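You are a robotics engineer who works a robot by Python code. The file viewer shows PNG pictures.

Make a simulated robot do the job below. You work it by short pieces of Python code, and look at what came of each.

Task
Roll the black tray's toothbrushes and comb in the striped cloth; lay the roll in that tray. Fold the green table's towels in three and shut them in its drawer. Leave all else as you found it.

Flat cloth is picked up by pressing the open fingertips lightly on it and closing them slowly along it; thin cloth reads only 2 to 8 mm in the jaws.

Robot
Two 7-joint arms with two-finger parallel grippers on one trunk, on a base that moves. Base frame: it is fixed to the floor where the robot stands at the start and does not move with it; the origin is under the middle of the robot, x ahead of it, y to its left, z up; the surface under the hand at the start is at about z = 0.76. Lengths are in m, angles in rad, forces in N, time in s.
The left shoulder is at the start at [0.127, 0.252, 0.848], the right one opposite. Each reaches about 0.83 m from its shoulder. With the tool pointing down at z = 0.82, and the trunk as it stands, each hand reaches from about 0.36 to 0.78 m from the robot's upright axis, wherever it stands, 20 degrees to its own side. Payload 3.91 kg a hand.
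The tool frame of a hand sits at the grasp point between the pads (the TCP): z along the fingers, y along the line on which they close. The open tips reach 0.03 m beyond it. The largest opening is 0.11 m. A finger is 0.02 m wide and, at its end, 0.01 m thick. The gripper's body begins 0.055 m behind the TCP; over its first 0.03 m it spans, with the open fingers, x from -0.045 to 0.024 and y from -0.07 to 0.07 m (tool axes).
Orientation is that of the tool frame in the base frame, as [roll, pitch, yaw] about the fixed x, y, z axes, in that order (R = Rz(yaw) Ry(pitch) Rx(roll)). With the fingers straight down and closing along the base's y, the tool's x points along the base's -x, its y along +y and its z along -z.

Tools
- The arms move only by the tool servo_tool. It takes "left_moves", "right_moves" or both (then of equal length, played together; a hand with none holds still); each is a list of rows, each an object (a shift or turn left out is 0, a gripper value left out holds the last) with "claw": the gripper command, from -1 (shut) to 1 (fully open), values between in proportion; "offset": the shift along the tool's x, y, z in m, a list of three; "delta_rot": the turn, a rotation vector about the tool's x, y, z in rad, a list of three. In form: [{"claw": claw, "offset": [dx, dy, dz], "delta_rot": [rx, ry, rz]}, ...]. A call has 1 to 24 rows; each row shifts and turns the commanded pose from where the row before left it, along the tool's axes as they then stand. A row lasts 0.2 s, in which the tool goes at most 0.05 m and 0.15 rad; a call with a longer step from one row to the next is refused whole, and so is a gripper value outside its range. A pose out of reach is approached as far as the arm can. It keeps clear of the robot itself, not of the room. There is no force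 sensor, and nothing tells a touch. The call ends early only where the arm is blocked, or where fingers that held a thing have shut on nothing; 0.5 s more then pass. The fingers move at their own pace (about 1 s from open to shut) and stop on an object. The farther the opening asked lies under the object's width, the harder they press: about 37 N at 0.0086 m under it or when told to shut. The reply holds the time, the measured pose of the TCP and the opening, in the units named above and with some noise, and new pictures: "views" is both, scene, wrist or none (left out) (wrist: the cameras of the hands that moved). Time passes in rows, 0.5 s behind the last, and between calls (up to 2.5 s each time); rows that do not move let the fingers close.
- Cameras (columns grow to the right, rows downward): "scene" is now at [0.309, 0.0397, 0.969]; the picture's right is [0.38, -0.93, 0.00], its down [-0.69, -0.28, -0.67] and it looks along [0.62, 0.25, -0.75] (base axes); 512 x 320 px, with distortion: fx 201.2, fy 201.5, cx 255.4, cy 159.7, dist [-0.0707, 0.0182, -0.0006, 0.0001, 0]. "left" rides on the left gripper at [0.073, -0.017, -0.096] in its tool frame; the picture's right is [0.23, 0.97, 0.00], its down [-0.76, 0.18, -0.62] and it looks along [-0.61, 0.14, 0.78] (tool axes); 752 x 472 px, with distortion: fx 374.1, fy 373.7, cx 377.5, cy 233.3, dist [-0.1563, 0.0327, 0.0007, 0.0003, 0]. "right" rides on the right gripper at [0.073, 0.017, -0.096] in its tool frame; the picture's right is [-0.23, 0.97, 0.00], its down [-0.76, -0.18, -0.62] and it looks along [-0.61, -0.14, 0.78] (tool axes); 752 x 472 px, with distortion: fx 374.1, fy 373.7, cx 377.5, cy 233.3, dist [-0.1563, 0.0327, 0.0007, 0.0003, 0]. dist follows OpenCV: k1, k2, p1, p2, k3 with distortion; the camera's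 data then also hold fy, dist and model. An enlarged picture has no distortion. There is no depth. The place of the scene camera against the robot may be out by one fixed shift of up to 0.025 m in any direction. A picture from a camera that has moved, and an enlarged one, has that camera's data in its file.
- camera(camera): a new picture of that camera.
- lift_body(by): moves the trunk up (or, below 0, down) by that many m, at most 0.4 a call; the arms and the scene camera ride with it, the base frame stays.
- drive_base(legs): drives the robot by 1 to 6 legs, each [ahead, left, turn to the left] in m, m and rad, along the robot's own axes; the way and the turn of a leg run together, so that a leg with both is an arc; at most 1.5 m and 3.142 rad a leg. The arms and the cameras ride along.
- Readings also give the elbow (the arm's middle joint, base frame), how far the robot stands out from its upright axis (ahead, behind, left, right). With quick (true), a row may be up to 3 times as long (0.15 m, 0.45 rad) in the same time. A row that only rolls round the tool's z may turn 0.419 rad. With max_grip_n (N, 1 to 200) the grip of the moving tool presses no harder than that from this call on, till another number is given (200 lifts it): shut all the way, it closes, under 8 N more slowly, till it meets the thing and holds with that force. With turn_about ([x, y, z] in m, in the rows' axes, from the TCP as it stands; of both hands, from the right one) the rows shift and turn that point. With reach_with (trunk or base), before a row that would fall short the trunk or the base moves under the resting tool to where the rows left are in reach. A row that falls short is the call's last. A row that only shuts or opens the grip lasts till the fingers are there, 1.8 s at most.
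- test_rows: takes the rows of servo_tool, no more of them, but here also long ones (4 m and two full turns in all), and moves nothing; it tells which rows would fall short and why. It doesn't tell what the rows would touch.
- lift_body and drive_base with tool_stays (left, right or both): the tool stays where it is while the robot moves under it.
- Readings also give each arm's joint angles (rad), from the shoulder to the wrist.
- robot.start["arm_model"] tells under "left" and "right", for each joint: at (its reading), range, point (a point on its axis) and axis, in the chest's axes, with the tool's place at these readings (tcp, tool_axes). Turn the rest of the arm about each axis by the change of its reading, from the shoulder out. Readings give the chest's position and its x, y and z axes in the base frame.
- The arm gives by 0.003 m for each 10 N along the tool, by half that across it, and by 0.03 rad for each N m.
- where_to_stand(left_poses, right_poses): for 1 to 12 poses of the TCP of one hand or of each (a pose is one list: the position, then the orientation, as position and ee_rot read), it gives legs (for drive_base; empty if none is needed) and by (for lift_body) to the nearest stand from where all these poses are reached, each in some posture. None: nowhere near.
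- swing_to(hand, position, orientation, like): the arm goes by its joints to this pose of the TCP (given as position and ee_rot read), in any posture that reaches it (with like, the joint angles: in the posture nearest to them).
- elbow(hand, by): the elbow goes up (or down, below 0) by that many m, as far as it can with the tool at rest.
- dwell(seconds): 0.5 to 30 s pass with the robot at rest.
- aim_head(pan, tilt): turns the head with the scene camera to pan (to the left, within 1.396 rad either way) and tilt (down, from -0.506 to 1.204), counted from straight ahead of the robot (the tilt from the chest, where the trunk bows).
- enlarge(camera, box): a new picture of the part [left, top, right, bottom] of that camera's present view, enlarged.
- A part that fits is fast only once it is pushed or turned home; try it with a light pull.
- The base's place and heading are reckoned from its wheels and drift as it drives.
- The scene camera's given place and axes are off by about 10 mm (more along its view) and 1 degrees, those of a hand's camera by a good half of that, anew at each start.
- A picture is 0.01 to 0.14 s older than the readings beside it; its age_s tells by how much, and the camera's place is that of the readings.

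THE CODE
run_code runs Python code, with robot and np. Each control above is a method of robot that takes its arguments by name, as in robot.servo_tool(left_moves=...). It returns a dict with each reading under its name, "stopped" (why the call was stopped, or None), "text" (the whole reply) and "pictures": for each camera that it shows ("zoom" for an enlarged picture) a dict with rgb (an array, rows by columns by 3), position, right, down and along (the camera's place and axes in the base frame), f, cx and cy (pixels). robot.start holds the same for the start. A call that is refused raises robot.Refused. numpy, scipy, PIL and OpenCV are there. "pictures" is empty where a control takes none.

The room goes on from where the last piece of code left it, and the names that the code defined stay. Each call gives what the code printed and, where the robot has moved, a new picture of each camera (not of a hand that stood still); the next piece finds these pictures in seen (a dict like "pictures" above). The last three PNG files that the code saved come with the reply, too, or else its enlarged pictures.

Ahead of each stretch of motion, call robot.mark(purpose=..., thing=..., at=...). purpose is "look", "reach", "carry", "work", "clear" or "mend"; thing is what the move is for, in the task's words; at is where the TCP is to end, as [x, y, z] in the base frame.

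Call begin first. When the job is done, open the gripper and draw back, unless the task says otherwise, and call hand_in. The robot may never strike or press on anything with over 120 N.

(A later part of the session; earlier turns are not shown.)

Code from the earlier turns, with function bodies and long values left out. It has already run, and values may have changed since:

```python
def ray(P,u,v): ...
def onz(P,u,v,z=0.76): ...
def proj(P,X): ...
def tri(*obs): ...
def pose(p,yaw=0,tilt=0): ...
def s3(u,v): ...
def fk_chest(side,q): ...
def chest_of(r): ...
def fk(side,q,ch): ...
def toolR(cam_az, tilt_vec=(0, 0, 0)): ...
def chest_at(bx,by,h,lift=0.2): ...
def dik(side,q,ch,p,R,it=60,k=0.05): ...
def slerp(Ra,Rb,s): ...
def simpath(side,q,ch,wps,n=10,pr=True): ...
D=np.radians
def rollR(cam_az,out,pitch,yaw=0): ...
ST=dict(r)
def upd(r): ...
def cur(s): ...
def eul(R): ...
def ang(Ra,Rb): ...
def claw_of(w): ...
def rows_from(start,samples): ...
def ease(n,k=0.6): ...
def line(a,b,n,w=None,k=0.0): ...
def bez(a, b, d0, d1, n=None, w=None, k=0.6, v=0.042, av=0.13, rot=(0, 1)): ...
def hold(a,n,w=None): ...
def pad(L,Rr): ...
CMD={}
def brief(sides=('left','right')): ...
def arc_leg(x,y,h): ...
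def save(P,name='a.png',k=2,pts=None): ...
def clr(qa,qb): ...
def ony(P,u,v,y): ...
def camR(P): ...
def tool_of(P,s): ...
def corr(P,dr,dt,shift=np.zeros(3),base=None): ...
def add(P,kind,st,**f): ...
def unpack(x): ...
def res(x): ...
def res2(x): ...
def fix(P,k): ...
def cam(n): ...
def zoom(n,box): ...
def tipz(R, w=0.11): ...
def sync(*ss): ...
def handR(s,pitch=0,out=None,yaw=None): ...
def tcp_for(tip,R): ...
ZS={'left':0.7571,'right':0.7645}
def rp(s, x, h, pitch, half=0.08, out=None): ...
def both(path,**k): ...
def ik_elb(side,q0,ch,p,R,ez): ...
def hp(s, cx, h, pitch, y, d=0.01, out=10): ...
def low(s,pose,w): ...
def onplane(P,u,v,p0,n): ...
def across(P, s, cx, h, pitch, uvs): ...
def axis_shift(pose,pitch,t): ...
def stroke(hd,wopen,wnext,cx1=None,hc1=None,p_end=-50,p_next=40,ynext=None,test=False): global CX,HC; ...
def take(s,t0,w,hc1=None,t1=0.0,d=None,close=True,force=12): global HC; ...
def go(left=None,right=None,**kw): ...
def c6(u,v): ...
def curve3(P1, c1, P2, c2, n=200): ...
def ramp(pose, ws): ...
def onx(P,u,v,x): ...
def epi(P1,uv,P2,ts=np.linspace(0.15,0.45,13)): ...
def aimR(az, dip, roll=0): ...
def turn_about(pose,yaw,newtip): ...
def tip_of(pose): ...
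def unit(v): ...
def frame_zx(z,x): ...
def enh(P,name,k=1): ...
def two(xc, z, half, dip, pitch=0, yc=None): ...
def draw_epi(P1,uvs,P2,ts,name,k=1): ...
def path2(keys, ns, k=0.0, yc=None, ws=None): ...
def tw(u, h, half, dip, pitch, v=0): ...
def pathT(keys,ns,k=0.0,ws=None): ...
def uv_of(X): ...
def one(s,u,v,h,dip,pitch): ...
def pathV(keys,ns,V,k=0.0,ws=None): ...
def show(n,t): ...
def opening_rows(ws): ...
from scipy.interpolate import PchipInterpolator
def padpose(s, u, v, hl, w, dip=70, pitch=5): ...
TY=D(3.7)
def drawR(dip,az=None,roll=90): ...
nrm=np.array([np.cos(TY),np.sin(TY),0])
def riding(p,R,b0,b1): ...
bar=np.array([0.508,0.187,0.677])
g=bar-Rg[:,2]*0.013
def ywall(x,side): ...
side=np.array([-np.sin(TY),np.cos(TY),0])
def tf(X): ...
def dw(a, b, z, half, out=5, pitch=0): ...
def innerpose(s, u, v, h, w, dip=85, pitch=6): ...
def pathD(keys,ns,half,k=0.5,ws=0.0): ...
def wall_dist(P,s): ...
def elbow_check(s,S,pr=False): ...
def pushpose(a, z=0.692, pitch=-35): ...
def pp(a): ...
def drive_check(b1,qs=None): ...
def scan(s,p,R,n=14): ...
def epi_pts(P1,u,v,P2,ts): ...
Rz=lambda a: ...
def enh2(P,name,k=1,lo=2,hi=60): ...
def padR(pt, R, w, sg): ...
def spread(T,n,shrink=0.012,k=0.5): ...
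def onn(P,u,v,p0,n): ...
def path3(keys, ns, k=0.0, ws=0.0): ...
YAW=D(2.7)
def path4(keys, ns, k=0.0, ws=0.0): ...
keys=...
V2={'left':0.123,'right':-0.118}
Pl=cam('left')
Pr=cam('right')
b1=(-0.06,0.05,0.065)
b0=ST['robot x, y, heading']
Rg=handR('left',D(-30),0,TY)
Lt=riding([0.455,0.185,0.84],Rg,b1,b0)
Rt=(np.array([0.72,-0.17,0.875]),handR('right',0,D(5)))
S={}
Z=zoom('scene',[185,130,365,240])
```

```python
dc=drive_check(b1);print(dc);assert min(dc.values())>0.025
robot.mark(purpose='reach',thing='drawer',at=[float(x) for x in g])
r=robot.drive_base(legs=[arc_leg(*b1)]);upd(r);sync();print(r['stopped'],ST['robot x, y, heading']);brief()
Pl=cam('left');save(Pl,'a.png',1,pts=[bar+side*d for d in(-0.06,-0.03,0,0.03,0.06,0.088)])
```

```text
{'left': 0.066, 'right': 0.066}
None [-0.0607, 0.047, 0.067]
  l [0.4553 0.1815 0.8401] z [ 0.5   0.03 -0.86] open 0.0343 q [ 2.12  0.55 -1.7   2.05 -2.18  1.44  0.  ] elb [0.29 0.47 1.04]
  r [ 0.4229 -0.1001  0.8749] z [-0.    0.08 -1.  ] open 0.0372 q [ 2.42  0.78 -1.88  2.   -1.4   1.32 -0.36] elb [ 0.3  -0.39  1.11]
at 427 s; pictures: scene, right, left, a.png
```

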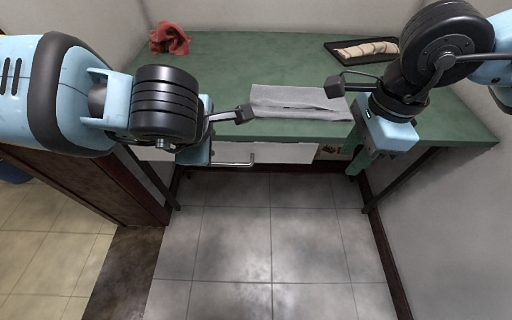

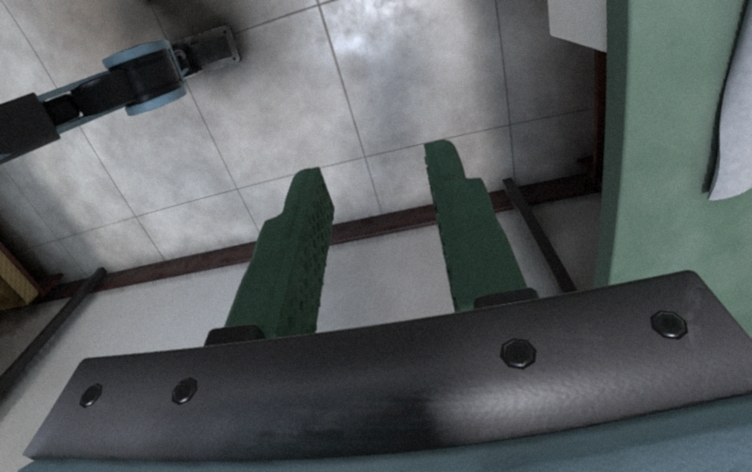

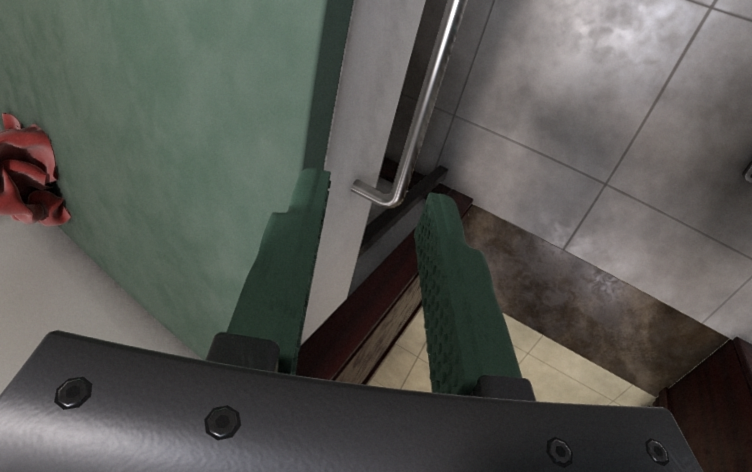

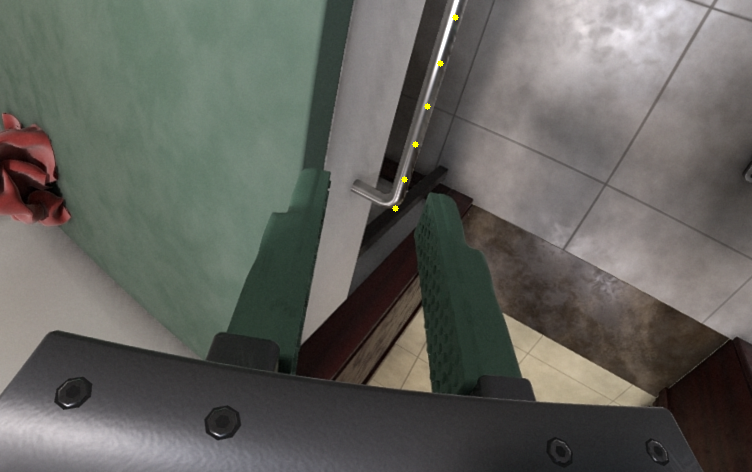

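```python
def open_drawer(da=0.0015):
    g=bar+nrm*da-Rg[:,2]*0.013;pre=(g-Rg[:,2]*0.03,Rg)
    S=bez(CMD['left'],pre,np.array([0,0,-0.03]),-Rg[:,2]*0.03,n=5,w=0.036,k=0.2)+line(pre,(g,Rg),2,0.036,k=0.3)+hold((g,Rg),1,0.0)
    go(left=S,max_grip_n=25,quiet=True)
    print('grip',ST['left_opening'],cur('left')[0]-CMD['left'][0]);assert ST['left_opening']>0.009
    robot.mark(purpose='work',thing='drawer',at=[float(x) for x in g-nrm*0.26])
    go(left=[(g-nrm*d,Rg,0.0) for d in(0.005,0.018,0.04,0.068,0.098,0.128,0.158,0.186,0.21,0.23,0.245,0.255,0.26)])
open_drawer()
Z=zoom('scene',[100,110,370,280]);save(Z,'a.png',2)
for b1 in[(0.085,0.015,0.085),(0.095,0.015,0.085)]:
    print(b1);ch=chest_at(*b1)
    for s,sg in(('left',1),('right',-1)):
        q=np.array([2.04,0.02,-1.42,0.8,-1.62,1.61,-0.69])
        W=[one(s,0.165,sg*0.11,0.05,85,6),one(s,0.158,sg*0.11,0,85,6),one(s,0.22,sg*0.11,0.15,85,0),dw(-0.14,-0.07,0.88,0.11,5,18)[s],dw(-0.163,-0.07,0.795,0.11,5,24)[s],dw(-0.1,-0.07,0.735,0.11,5,12)[s],dw(-0.045,-0.07,0.66,0.11)[s]]
        simpath(s,q,ch,W)
```

```text
grip 0.0119 [-0.0016  0.0001 -0.0012]
t 432.6
  l [0.2469 0.1689 0.6887] z [ 0.51  0.03 -0.86] open 0.0119 q [ 1.66  0.46 -2.02  2.4  -2.83  1.76  0.49] elb [0.26 0.45 0.9 ]
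   lag l [ 0.0033 -0.001   0.0004] 0.015
(0.085, 0.015, 0.085)
l [0.747 0.082 0.837] q [ 2.09 -0.19 -1.52  0.35 -1.52  1.58 -1.07] err 0.007 elb [0.47 0.21 1.04] y 0.19..0.27
l [0.754 0.082 0.787] q [ 2.02 -0.17 -1.58  0.38 -1.49  1.5  -1.07] err 0.018 elb [0.47 0.21 1.01] y 0.19..0.21
l [0.689 0.079 0.937] q [ 2.27  0.12 -1.55  1.08 -1.43  1.59 -0.64] err 0.000 elb [0.47 0.31 1.1 ] y 0.24..0.31
l [0.375 0.221 0.905] q [ 2.24  0.92 -1.56  2.38 -1.14  1.54 -0.12] err 0.000 elb [0.34 0.54 1.08] y 0.35..0.54
l [0.355 0.22  0.818] q [ 2.05  0.91 -1.71  2.37 -1.33  1.44 -0.15] err 0.000 elb [0.35 0.54 1.03] y 0.54..0.54
l [0.412 0.223 0.76 ] q [ 1.96  0.88 -1.75  2.26 -1.64  1.36 -0.21] err 0.000 elb [0.35 0.53 1.01] y 0.53..0.54
l [0.46  0.227 0.686] q [ 1.81  0.83 -1.79  2.12 -2.    1.22 -0.22] err 0.000 elb [0.35 0.52 0.97] y 0.52..0.53
r [ 0.758 -0.143  0.844] q [ 2.07  0.41 -1.49  0.93 -1.53  1.62 -1.01] err 0.000 elb [ 0.51 -0.31  1.03] y -0.31..-0.20
r [ 0.765 -0.143  0.794] q [ 2.02  0.37 -1.55  0.84 -1.51  1.52 -1.07] err 0.000 elb [ 0.51 -0.29  1.01] y -0.31..-0.29
r [ 0.7   -0.146  0.944] q [ 2.27  0.63 -1.54  1.41 -1.42  1.63 -0.74] err 0.000 elb [ 0.48 -0.38  1.09] y -0.38..-0.31
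r [ 0.389 -0.004  0.912] q [ 2.26  0.45 -1.55  2.21 -1.16  1.42  0.2 ] err 0.000 elb [ 0.5  -0.32  1.09] y -0.39..-0.32
r [ 0.369 -0.005  0.826] q [ 2.07  0.44 -1.69  2.21 -1.31  1.32  0.17] err 0.000 elb [ 0.51 -0.32  1.03] y -0.32..-0.32
r [ 0.426 -0.001  0.768] q [ 2.03  0.43 -1.78  2.11 -1.6   1.29  0.12] err 0.000 elb [ 0.5  -0.32  1.01] y -0.32..-0.32
r [0.475 0.002 0.693] q [ 1.91  0.41 -1.87  1.99 -1.94  1.22  0.11] err 0.000 elb [ 0.5  -0.31  0.97] y -0.32..-0.31
(0.095, 0.015, 0.085)
l [0.747 0.082 0.837] q [ 2.08 -0.17 -1.48  0.4  -1.56  1.6  -1.04] err 0.000 elb [0.48 0.22 1.03] y 0.22..0.27
l [0.754 0.082 0.787] q [ 2.01 -0.17 -1.57  0.39 -1.51  1.5  -1.06] err 0.009 elb [0.48 0.22 1.01] y 0.18..0.22
l [0.689 0.079 0.937] q [ 2.26  0.15 -1.54  1.15 -1.43  1.59 -0.6 ] err 0.000 elb [0.48 0.32 1.09] y 0.24..0.32
l [0.375 0.221 0.905] q [ 2.23  0.93 -1.55  2.42 -1.14  1.54 -0.09] err 0.000 elb [0.35 0.54 1.07] y 0.35..0.54
l [0.355 0.22  0.818] q [ 2.04  0.92 -1.7   2.4  -1.34  1.44 -0.13] err 0.000 elb [0.35 0.54 1.03] y 0.54..0.54
l [0.412 0.223 0.76 ] q [ 1.95  0.89 -1.75  2.29 -1.66  1.36 -0.18] err 0.000 elb [0.36 0.53 1.  ] y 0.53..0.54
l [0.46  0.227 0.686] q [ 1.8   0.84 -1.79  2.15 -2.02  1.23 -0.2 ] err 0.000 elb [0.36 0.52 0.97] y 0.52..0.53
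r [ 0.758 -0.143  0.844] q [ 2.07  0.45 -1.49  1.02 -1.53  1.62 -0.96] err 0.000 elb [ 0.52 -0.32  1.03] y -0.32..-0.20
r [ 0.765 -0.143  0.794] q [ 2.02  0.41 -1.56  0.93 -1.51  1.52 -1.02] err 0.000 elb [ 0.52 -0.31  1.01] y -0.32..-0.31
r [ 0.7   -0.146  0.944] q [ 2.28  0.65 -1.53  1.46 -1.42  1.63 -0.71] err 0.000 elb [ 0.49 -0.38  1.09] y -0.38..-0.32
r [ 0.389 -0.004  0.912] q [ 2.26  0.44 -1.55  2.24 -1.16  1.4   0.23] err 0.000 elb [ 0.51 -0.32  1.09] y -0.39..-0.32
r [ 0.369 -0.005  0.826] q [ 2.07  0.44 -1.69  2.23 -1.32  1.31  0.21] err 0.000 elb [ 0.52 -0.32  1.03] y -0.32..-0.32
r [ 0.426 -0.001  0.768] q [ 2.02  0.43 -1.79  2.14 -1.61  1.29  0.16] err 0.000 elb [ 0.51 -0.31  1.01] y -0.32..-0.31
r [0.475 0.002 0.693] q [ 1.91  0.41 -1.88  2.01 -1.96  1.23  0.14] err 0.000 elb [ 0.51 -0.31  0.97] y -0.31..-0.31
at 433 s; pictures: scene, left, a.png
```

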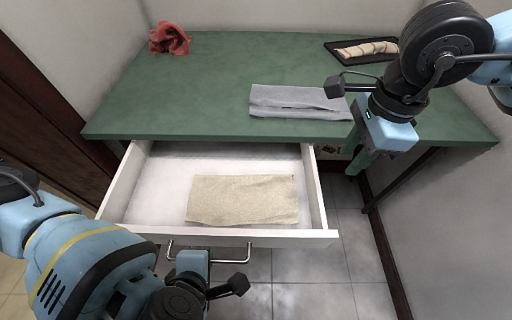

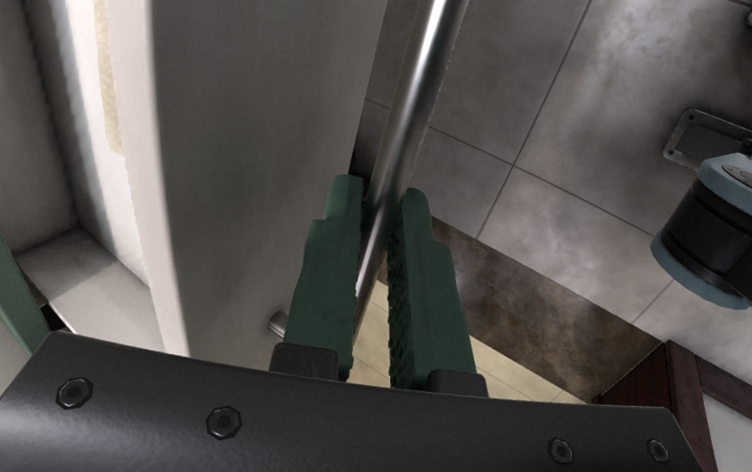

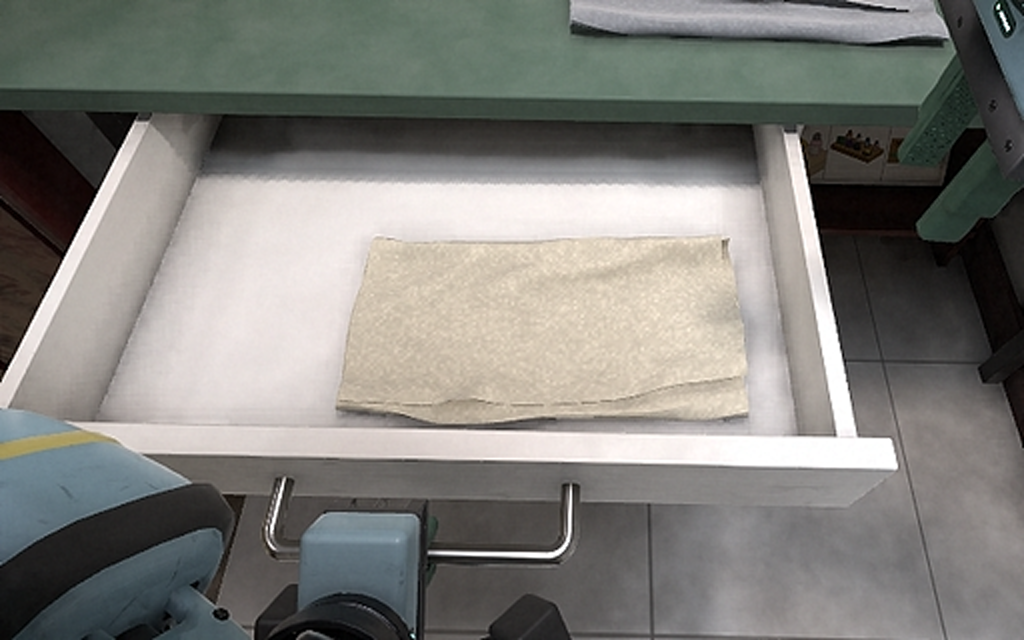

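```python
def to_fold(b1,hov):
    b0=ST['robot x, y, heading']
    Lt=riding(*hov['left'],b1,b0);Rt=riding(*hov['right'],b1,b0)
    p0=cur('left')[0].copy()
    a0=(p0,Rg);a1=(p0+[-0.005,0,0.022],handR('left',D(-27),0,TY));a2=(p0+[-0.002,0,0.06],handR('left',D(-20),0,TY))
    SL=[a0+(0.038,),a1+(0.038,),a2+(0.038,)]+bez(a2,Lt,np.array([0.01,0,0.12]),np.array([-0.1,0,0.02]),n=12,w=0.038,k=0.3)
    SR=hold(CMD['right'],3,0.038)+bez(CMD['right'],Rt,np.array([0.03,0,0]),np.array([-0.03,0,0.01]),n=12,w=0.038,k=0.6)
    if go(left=SL,right=SR,test=True):
        go(left=SL,right=SR,max_grip_n=200,quiet=True)
        r=robot.drive_base(legs=[arc_leg(*b1)]);upd(r);sync();print(r['stopped'],ST['robot x, y, heading']);brief()
hov={s:one(s,0.168,sg*0.11,0.05,85,6) for s,sg in(('left',1),('right',-1))}
robot.mark(purpose='reach',thing='grey towel',at=[float(x) for x in hov['left'][0]])
to_fold((0.11,0.005,0.065),hov)
```

```text
left wall clearance 0.132 end q [ 2.06  0.05 -1.49  0.81 -1.55  1.59 -0.82] elbow [0.34 0.32 1.03]
right wall clearance 0.158 end q [ 2.22  0.45 -1.79  1.12 -1.29  1.46 -0.91] elbow [ 0.36 -0.29  1.07]
every row is in reach
None [0.1135, 0.0098, 0.067]
  l [0.7432 0.0834 0.8373] z [-0.1  -0.09 -0.99] open 0.0378 q [ 2.05  0.05 -1.44  0.81 -1.59  1.61 -0.82] elb [0.51 0.27 1.02]
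  r [ 0.7554 -0.142   0.8441] z [-0.11  0.08 -0.99] open 0.0372 q [ 2.25  0.44 -1.84  1.11 -1.25  1.44 -0.93] elb [ 0.53 -0.33  1.07]
at 439 s; pictures: scene, right, left
```

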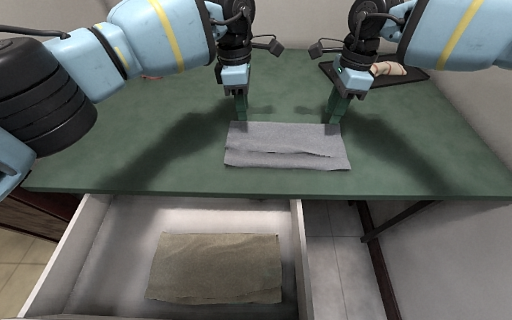

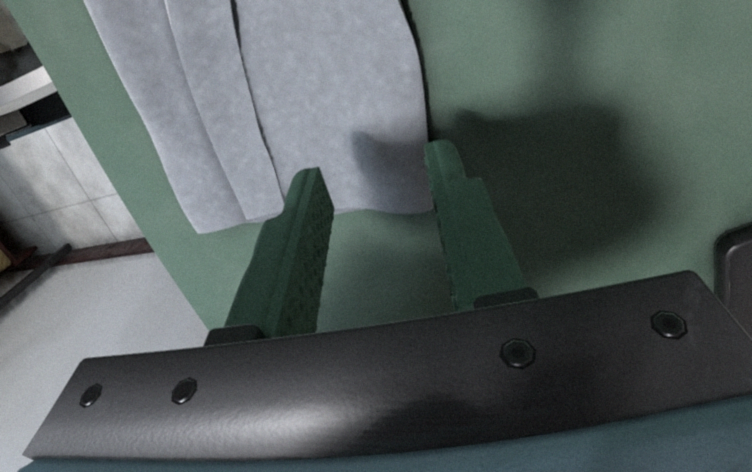

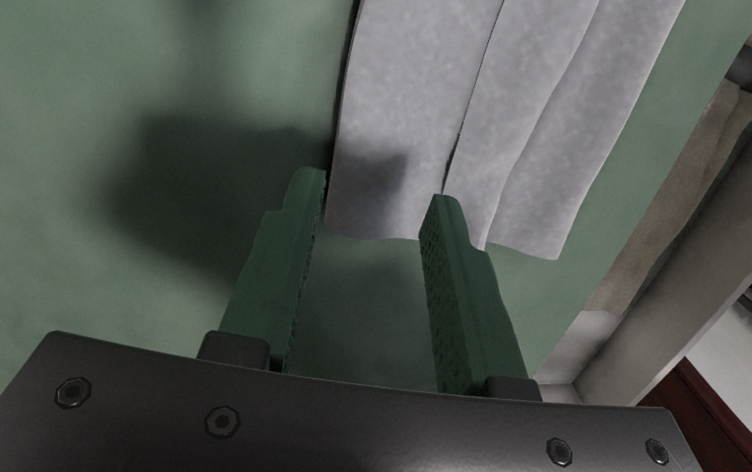

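```python
Pl=cam('left');Pr=cam('right')
print([uv_of(onz(Pl,u,v,0.757+0.008)) for u,v in[(359,5),(349,55),(340,110),(334,150),(324,220),(415,240),(557,260)]])
print([uv_of(onz(Pr,u,v,0.7645+0.008)) for u,v in[(401,2),(418,50),(425,90),(428,135),(430,211),(340,213),(197,233)]])
print([uv_of(tip_of(cur(s))) for s in('left','right')])
Z=zoom('scene',[210,105,365,185]);enh(Z,'a.png',2)
Zl=zoom('left',[280,130,460,270]);enh(Zl,'b.png',1)
Zr=zoom('right',[310,110,490,250]);enh(Zr,'c.png',1)
```

```text
[(0.153, 0.048), (0.153, 0.068), (0.153, 0.091), (0.154, 0.11), (0.155, 0.148), (0.206, 0.154), (0.302, 0.155)]
[(0.15, -0.053), (0.147, -0.073), (0.147, -0.091), (0.149, -0.111), (0.155, -0.152), (0.203, -0.146), (0.298, -0.146)]
[(0.169, 0.112), (0.167, -0.109)]
at 439 s; pictures: a.png, b.png, c.png
```

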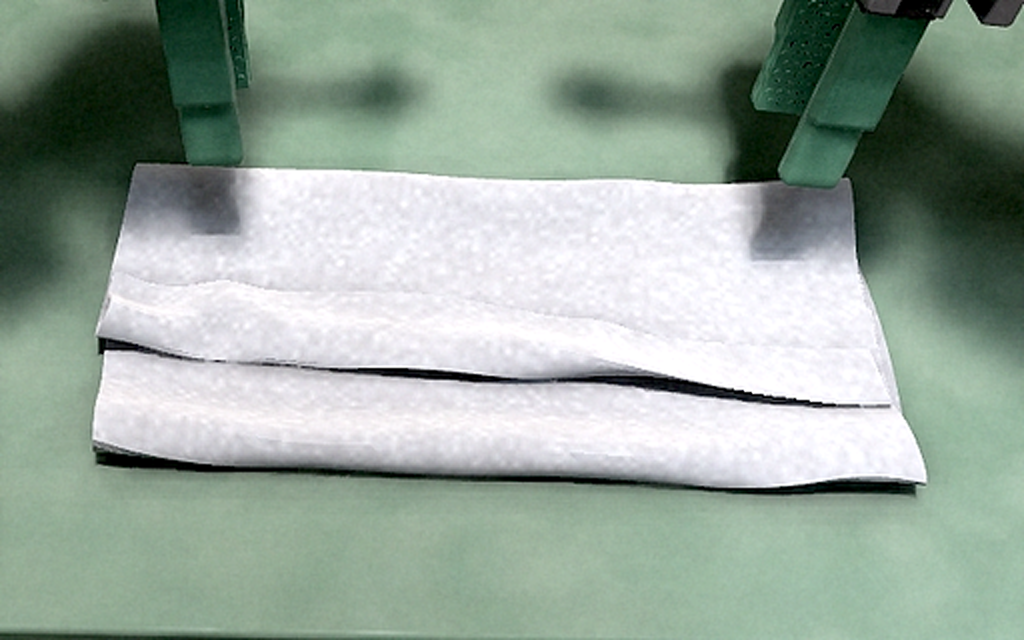

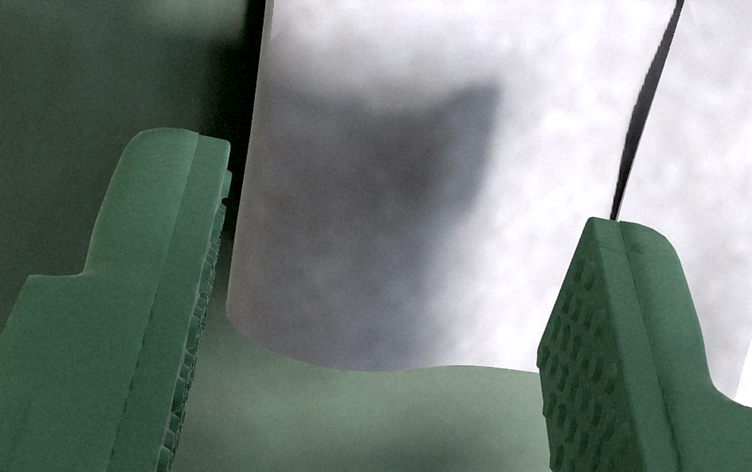

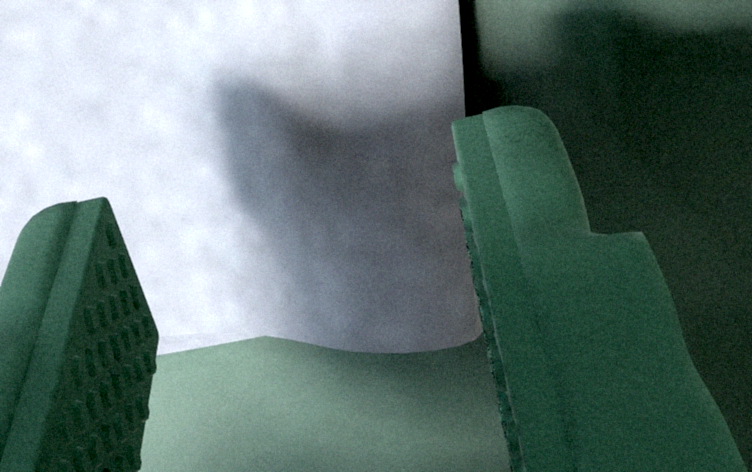

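```python
UI={'left':0.183,'right':0.179};VV={'left':0.114,'right':-0.11};HH={'left':0.002,'right':0.004}
S={s:bez(CMD[s],innerpose(s,UI[s],VV[s],HH[s],0.038),np.array([0,0,-0.01]),np.array([0,0,0.03]),n=5,w=0.038,k=0.7) for s in UI}
robot.mark(purpose='reach',thing='grey towel',at=[float(x) for x in S['left'][-1][0]])
go(**S)
```

```text
t 439.9
  l [0.7485 0.0853 0.7871] z [-0.1  -0.09 -0.99] open 0.0378 q [ 1.98  0.01 -1.47  0.72 -1.62  1.54 -0.89] elb [0.5  0.26 1.  ]
  r [ 0.7629 -0.1437  0.7976] z [-0.11  0.08 -0.99] open 0.0370 q [ 2.16  0.41 -1.84  1.04 -1.28  1.39 -0.97] elb [ 0.53 -0.32  1.05]
   lag l [ 0.0008 -0.0006  0.0003] 0.004
   lag r [ 0.0004 -0.0008  0.0014] 0.001
at 440 s; pictures: scene, right, left
```

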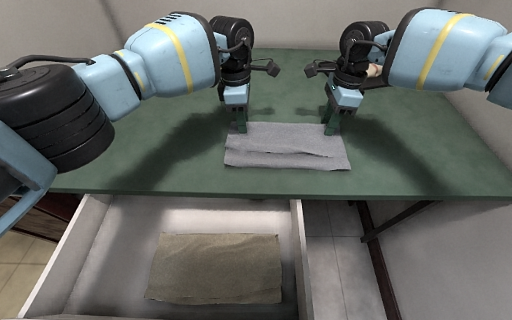

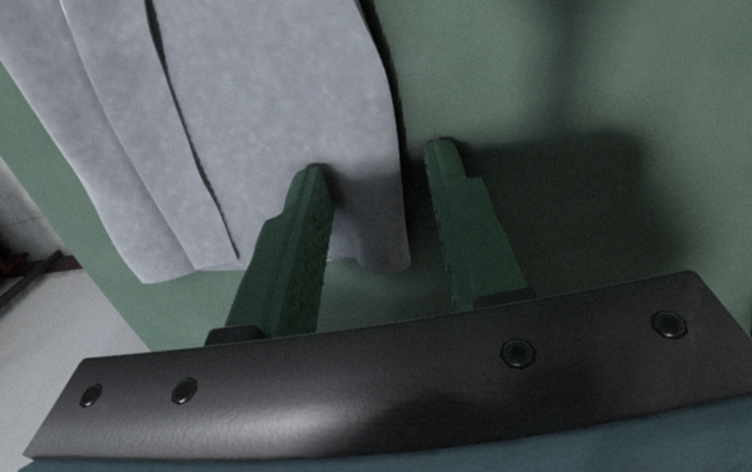

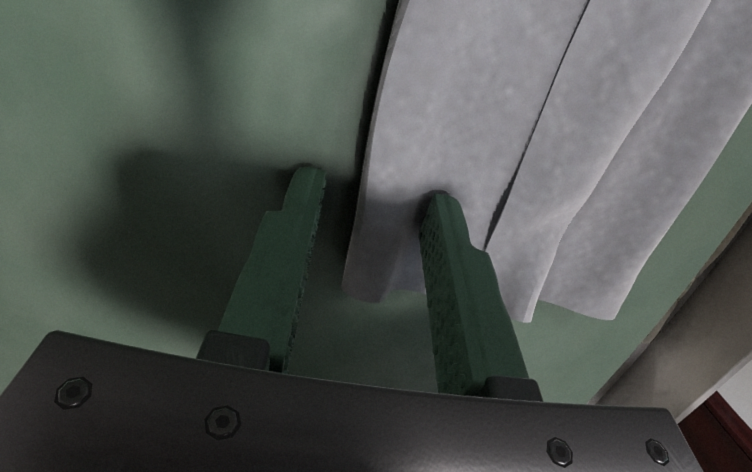

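```python
HH={'left':0.0015,'right':0.004}
S={s:[innerpose(s,UI[s],VV[s],HH[s],max(w,0.004))+(w,) for w in(0.031,0.024,0.017,0.010,0.0)] for s in UI}
go(quiet=True,**S)
print(ST['left_opening'],ST['right_opening'],[np.round(cur(s)[0]-CMD[s][0],4) for s in UI])
Zl=zoom('left',[260,120,500,330]);enh(Zl,'b.png',1)
Zr=zoom('right',[260,100,500,310]);enh(Zr,'c.png',1)
if min(ST['left_opening'],ST['right_opening'])>0.0028:
    robot.mark(purpose='carry',thing='grey towel',at=[0.47,0.12,0.69])
    keys=[(0.179,0.004,0,85,6),(0.184,0.03,0,85,5),(0.215,0.095,0,85,3),(0.268,0.138,0,85,0)]
    S=pathV(keys,[2,4,4],VV,k=0.5,ws=0.0)
    go(**S)
Z=zoom('scene',[190,60,400,200]);enh(Z,'a.png',2)
```

```text
0.0077 0.0077 [array([ 0.0012, -0.0002,  0.002 ]), array([0.0019, 0.0004, 0.0018])]
t 444.1
  l [0.6408 0.0805 0.9245] z [ 0.01 -0.09 -1.  ] open 0.0046 q [ 2.14  0.32 -1.37  1.55 -1.55  1.68 -0.35] elb [0.49 0.36 1.05]
  r [ 0.6519 -0.1478  0.9325] z [-0.01  0.09 -1.  ] open 0.0035 q [ 2.47  0.72 -1.8   1.74 -1.28  1.45 -0.56] elb [ 0.48 -0.42  1.13]
   lag l [-0.     -0.0004 -0.0005] 0.004
   lag r [0.0003 0.0003 0.0001] 0.007
at 444 s; pictures: scene, right, left, b.png, c.png, a.png
```

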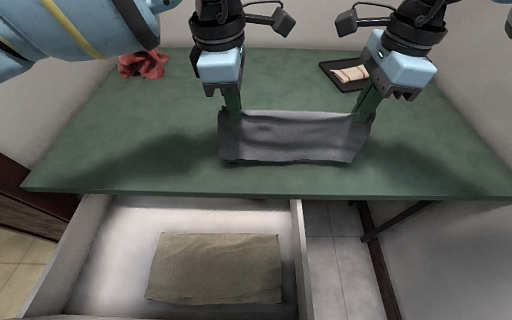

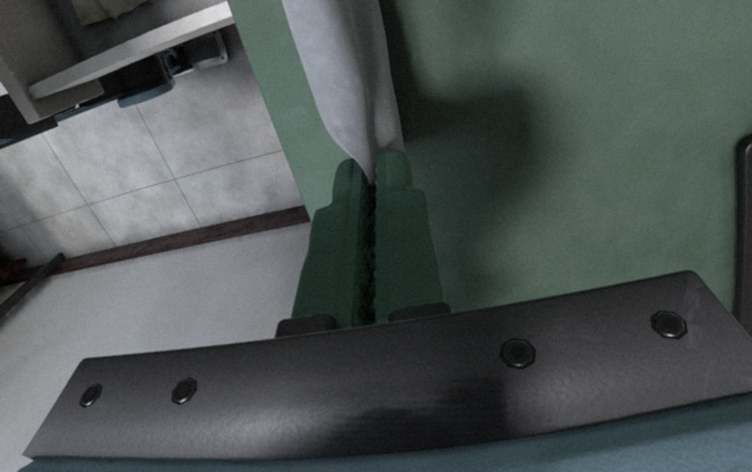

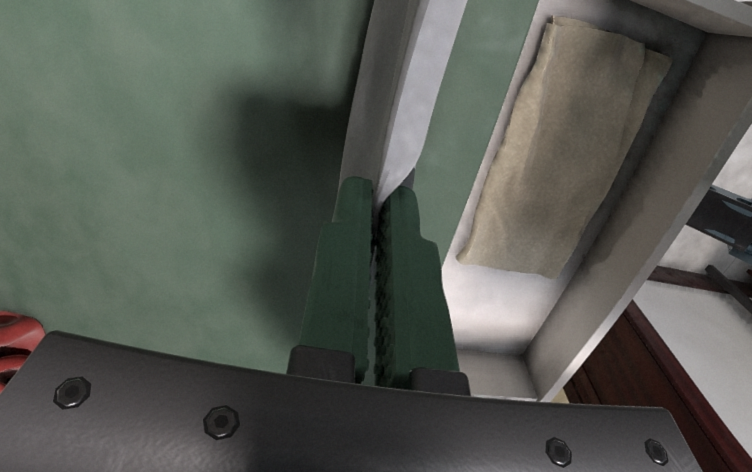

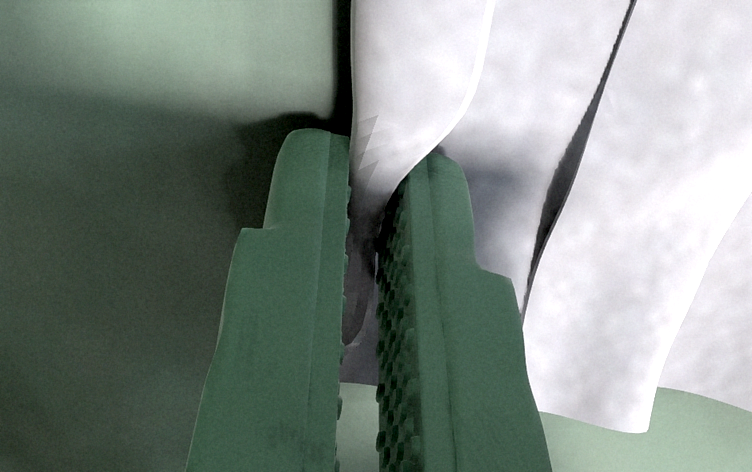

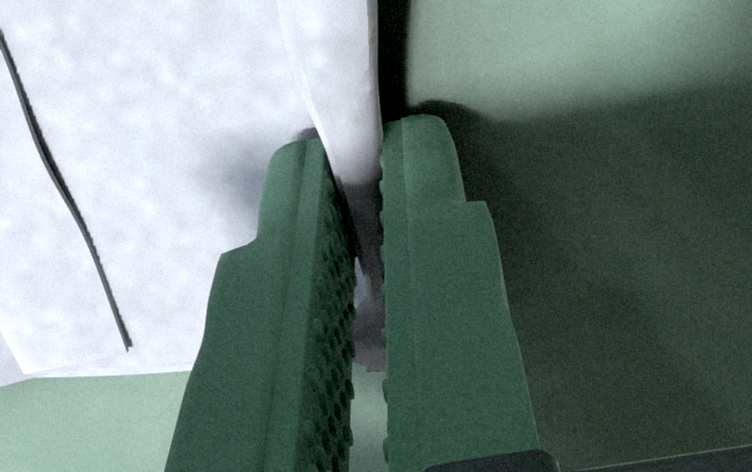

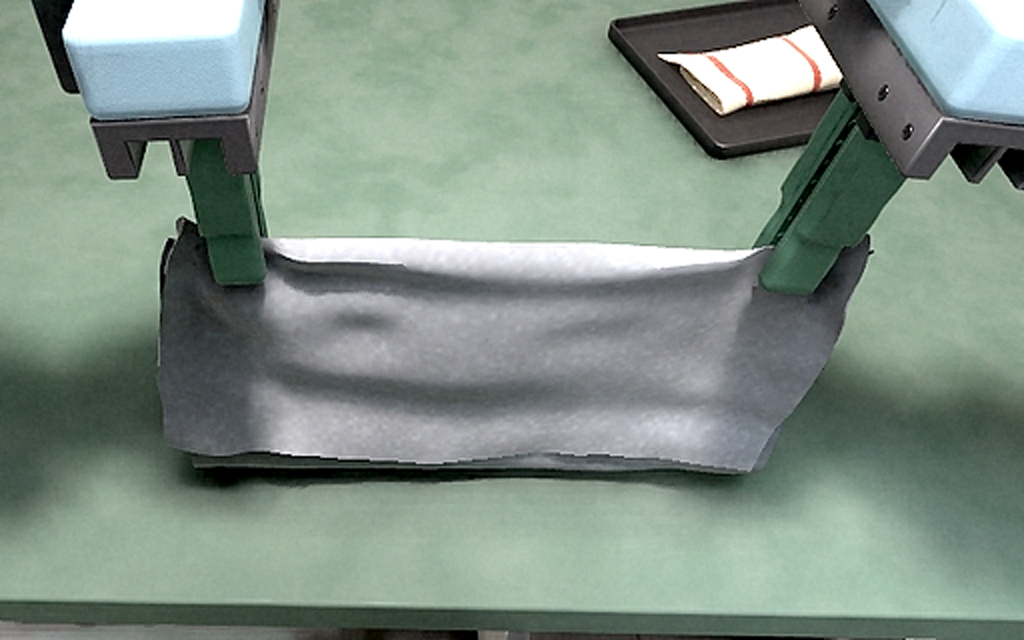

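```python
Pl=cam('left');print('edge l',[tf(onz(Pl,u,v,0.757)) for u,v in[(538,2),(495,125),(445,255)]])
tl,tr=tip_of(CMD['left']),tip_of(CMD['right']);m=tf((tl+tr)/2);hf=np.linalg.norm((tl-tr)[:2])/2;print(m,hf)
keys=[(m[0],m[1],0.899,0,np.degrees(YAW-TY)),(0.04,-0.18,0.915,7,-0.7),(-0.085,-0.105,0.89,18,-0.3),(-0.152,-0.074,0.83,25,0),(-0.16,-0.072,0.795,25,0),(-0.141,-0.072,0.770,20,0),(-0.10,-0.072,0.732,12,0),(-0.062,-0.072,0.688,4,0),(-0.046,-0.072,0.663,0,0)]
S=pathD(keys,[3,4,4,2,2,3,3,2],hf,k=0.3)
ok=go(test=True,**S)
```

```text
edge l [array([ 0.037, -0.209,  0.757]), array([ 0.037, -0.124,  0.757]), array([ 0.039, -0.006,  0.757])]
[ 0.124 -0.229  0.899] 0.112
left wall clearance 0.021 end q [ 1.67  0.93 -1.66  2.24 -2.07  1.31 -0.2 ] elbow [0.35 0.53 0.95]
TOO NEAR THE WALL
at 446 s; pictures: none, as the robot has not moved
```

```python
keys=[(m[0],m[1],0.899,0,np.degrees(YAW-TY)),(0.03,-0.215,0.915,7,-0.7),(-0.095,-0.145,0.89,18,-0.3),(-0.152,-0.084,0.83,25,0),(-0.16,-0.076,0.795,25,0),(-0.141,-0.075,0.770,20,0),(-0.10,-0.075,0.732,12,0),(-0.062,-0.075,0.688,4,0),(-0.046,-0.075,0.663,0,0)]
S=pathD(keys,[3,4,4,2,2,3,3,2],hf,k=0.3)
elbow_check('left',S['left'][::2],True)
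ok=go(test=True,**S)
```

```text
[0.49 0.37 1.06] 0.133
[0.48 0.39 1.06] 0.115
[0.47 0.41 1.05] 0.086
[0.45 0.46 1.03] 0.044
[0.41 0.5  1.01] 0.023
[0.37 0.53 1.  ] 0.033
[0.36 0.54 0.98] 0.045
[0.35 0.54 0.97] 0.048
[0.35 0.53 0.96] 0.048
[0.35 0.53 0.95] 0.05
[0.35 0.53 0.94] 0.052
[0.35 0.52 0.94] 0.054
left wall clearance 0.022 end q [ 1.67  0.92 -1.65  2.24 -2.07  1.32 -0.2 ] elbow [0.36 0.52 0.94]
TOO NEAR THE WALL
at 446 s; pictures: none, as the robot has not moved
```

```python
def pathD(keys,ns,half,k=0.5,ws=0.0,outs=(5,5)):
    t=np.r_[0,np.cumsum(ns)];f=PchipInterpolator(t,np.array(keys,float));o={'left':[],'right':[]}
    for u in ease(int(t[-1]),k)*t[-1]:
        a,b,z,pt,yw=f(u);c=bar+nrm*a+side*b;y=TY+D(yw);sd=np.array([-np.sin(y),np.cos(y),0])
        for s,sg,ou in(('left',1,outs[0]),('right',-1,outs[1])):
            R=handR(s,D(pt),D(np.interp(u,[0,5],[5,ou])),y);tp=c+sd*sg*half;tp[2]=z+ZS[s]-0.761;o[s].append((tcp_for(tp,R),R,ws))
    return o
keys[1]=(0.03,-0.225,0.92,10,-0.7);keys[2]=(-0.105,-0.165,0.895,22,-0.3)
S=pathD(keys,[3,4,4,2,2,3,3,2],hf,k=0.3,outs=(0,7))
ok=go(test=True,**S)
if ok: go(**S)
Z=zoom('scene',[120,180,340,320]);enh(Z,'a.png',2)
```

```text
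left wall clearance 0.023 end q [ 1.73  0.85 -1.71  2.23 -2.08  1.39 -0.13] elbow [0.38 0.51 0.95]
TOO NEAR THE WALL
at 446 s; pictures: a.png
```

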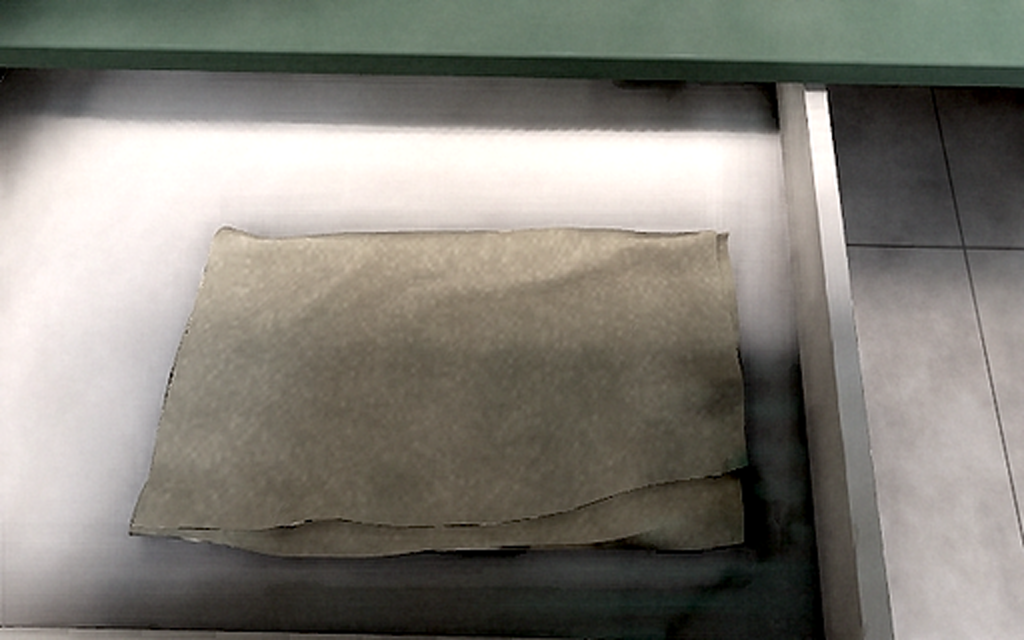

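```python
b1=(0.062,0.022,0.072);print(drive_check(b1))
r=robot.drive_base(legs=[arc_leg(*b1)]);upd(r);sync();print(r['stopped'],ST['robot x, y, heading'])
tl,tr=tip_of(CMD['left']),tip_of(CMD['right']);m=tf((tl+tr)/2);hf=np.linalg.norm((tl-tr)[:2])/2;yw=np.degrees(np.arctan2(-(tl-tr)[0],(tl-tr)[1])-TY);print(m,hf,yw)
Pl=cam('left');save(Pl,'b.png',1,pts=[bar*[1,1,0]+nrm*0.038+side*b+[0,0,0.757] for b in(-0.2,-0.1,-0.05)])
keys=[(m[0],m[1],0.899,0,yw),(0.0,-0.18,0.912,5,yw/2),(-0.10,-0.11,0.885,12,0),(-0.156,-0.075,0.83,16,0),(-0.162,-0.072,0.795,16,0),(-0.142,-0.072,0.770,14,0),(-0.10,-0.072,0.732,9,0),(-0.062,-0.072,0.688,3,0),(-0.046,-0.072,0.663,0,0)]
S=pathD(keys,[3,3,3,2,2,3,3,2],hf,k=0.3)
ok=go(test=True,**S)
if ok: go(**S)
Z=zoom('scene',[130,160,350,310]);enh(Z,'a.png',2)
```

```text
{'left': 0.127, 'right': 0.122}
None [0.0616, 0.0213, 0.073]
[ 0.075 -0.211  0.898] 0.1114819131003378 -0.5887816815012814
left wall clearance 0.050 end q [ 1.72  0.82 -1.63  2.07 -1.98  1.31 -0.28] elbow [0.33 0.52 0.95]
right wall clearance 0.136 end q [ 2.08  0.37 -2.02  1.94 -1.82  1.07  0.07] elbow [ 0.48 -0.3   1.02]
every row is in reach
t 452.5
  l [0.4594 0.226  0.6888] z [ 0.   -0.09 -1.  ] open 0.0044 q [ 1.66  0.82 -1.56  2.06 -2.    1.35 -0.3 ] elb [0.33 0.52 0.93]
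  r [ 0.4737 -0.0011  0.697 ] z [-0.    0.09 -1.  ] open 0.0033 q [ 2.15  0.34 -2.1   1.94 -1.78  0.99  0.09] elb [ 0.48 -0.29  1.04]
   lag l [ 0.     -0.     -0.0002] 0.005
   lag r [-0.0004  0.0006  0.0006] 0.004
at 453 s; pictures: scene, right, left, b.png, a.png
```

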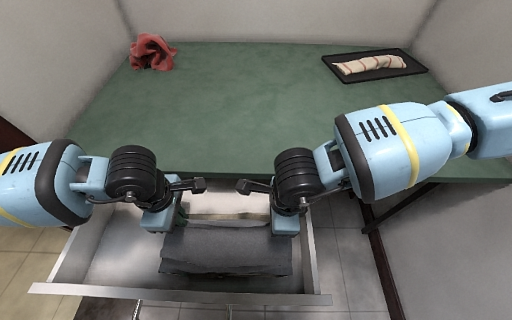

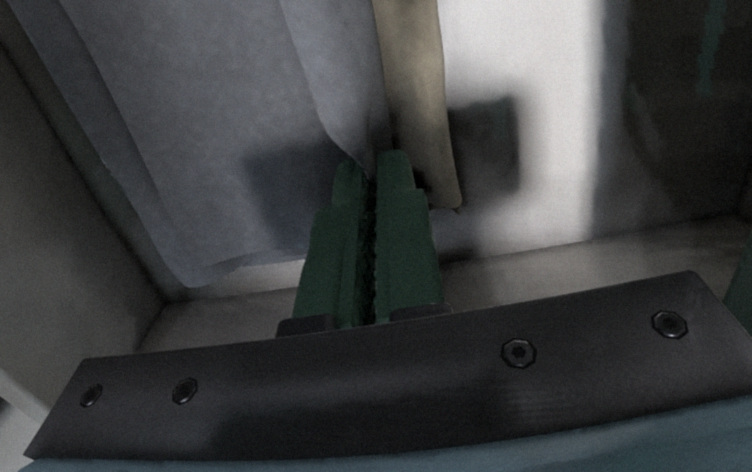

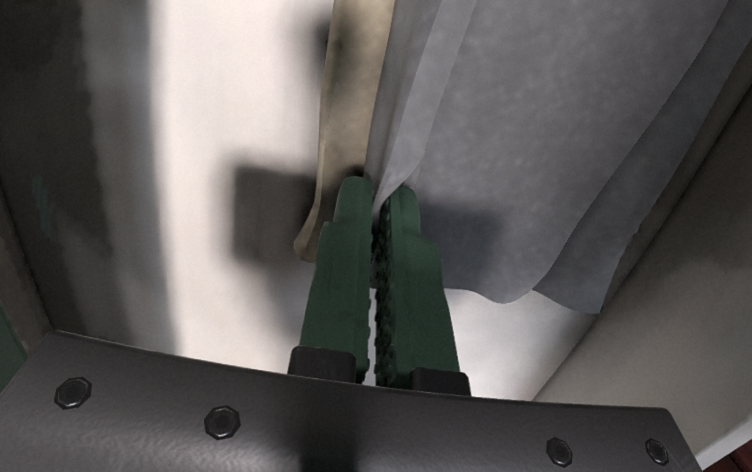

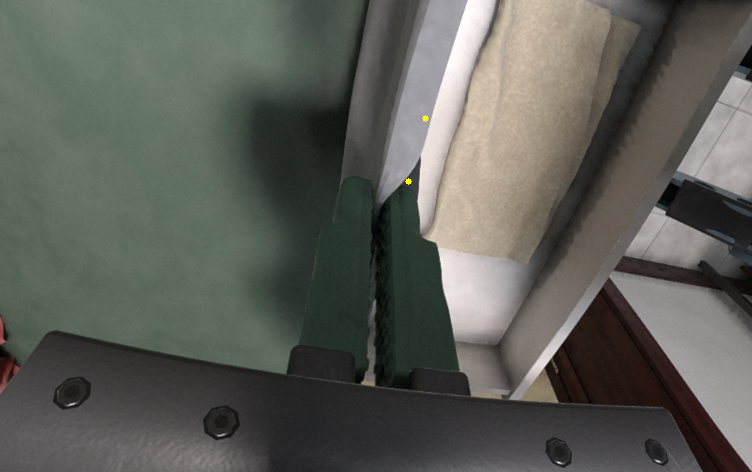

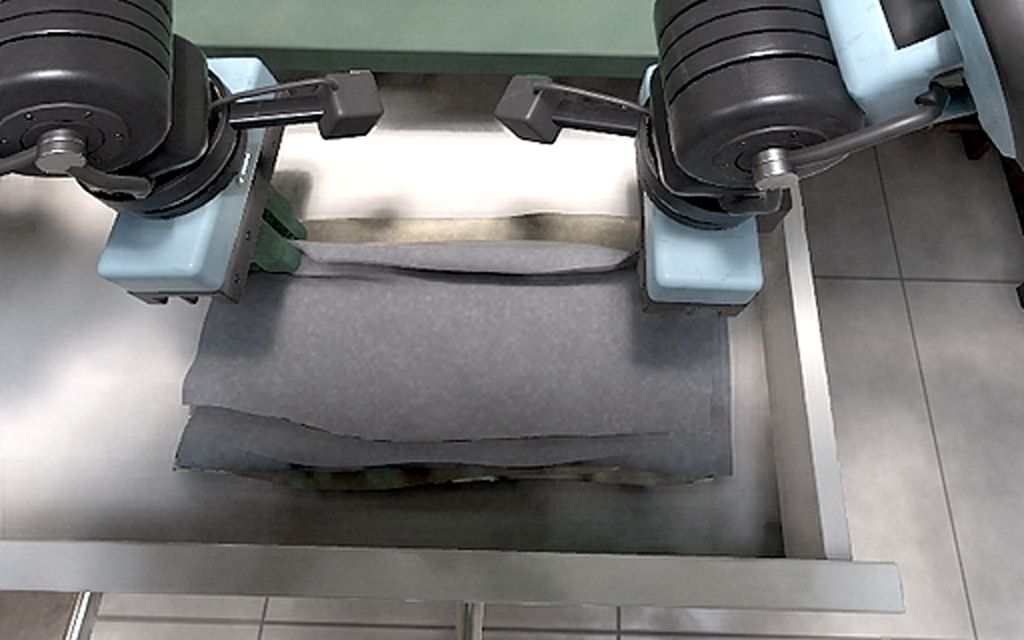

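```python
def leave_drawer(z0,hf,b=-0.072):
    S={'left':[],'right':[]}
    for a,z,pt,w in[(-0.043,z0,-1,0.018),(-0.034,z0+0.006,-7,0.02),(-0.024,z0+0.012,-14,0.02),(-0.024,z0+0.028,-14,0.026),(-0.036,z0+0.06,-10,0.034)]:
        T=dw(a,b,z,hf,5,pt)
        for s in S:S[s].append(T[s]+(w,))
    eL=(np.array([0.405,0.21,0.82]),handR('left',D(-6),0,TY));eR=(np.array([0.56,-0.12,0.92]),handR('right',D(-3),D(10),TY))
    S['left']+=[(p,R,w) for (p,R,_),w in zip(bez(S['left'][-1],eL,np.array([-0.005,0,0.03]),np.array([0.01,0,-0.01]),n=7,w=0.0,k=0.3),[0.034,0.026,0.018,0.01,0,0,0])]
    S['right']+=bez(S['right'][-1],eR,np.array([-0.01,0,0.10]),np.array([-0.04,0.04,-0.01]),n=7,w=0.036,k=0.3)
    return S
S=leave_drawer(0.663,hf)
robot.mark(purpose='clear',thing='grey towel',at=[0.405,0.21,0.82])
if go(test=True,**S): go(**S)
Z=zoom('scene',[130,160,350,310]);enh(Z,'a.png',2)
```

```text
left wall clearance 0.060 end q [ 1.9   0.81 -1.47  2.45 -1.85  1.65  0.04] elbow [0.35 0.51 0.99]
right wall clearance 0.117 end q [ 2.49  0.81 -1.82  1.96 -1.32  1.3  -0.46] elbow [ 0.41 -0.43  1.13]
every row is in reach
t 455.9
  l [0.4044 0.21   0.82  ] z [ 0.11  0.01 -0.99] open 0.0000 q [ 1.86  0.8  -1.44  2.45 -1.86  1.68  0.03] elb [0.35 0.51 0.98]
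  r [ 0.5591 -0.1194  0.9211] z [ 0.04  0.18 -0.98] open 0.0343 q [ 2.53  0.8  -1.87  1.97 -1.3   1.28 -0.46] elb [ 0.41 -0.43  1.14]
   lag l [-0.0006  0.      0.    ] 0.004
   lag r [-0.0009  0.0006  0.0011] 0.002
at 456 s; pictures: scene, right, left, a.png
```

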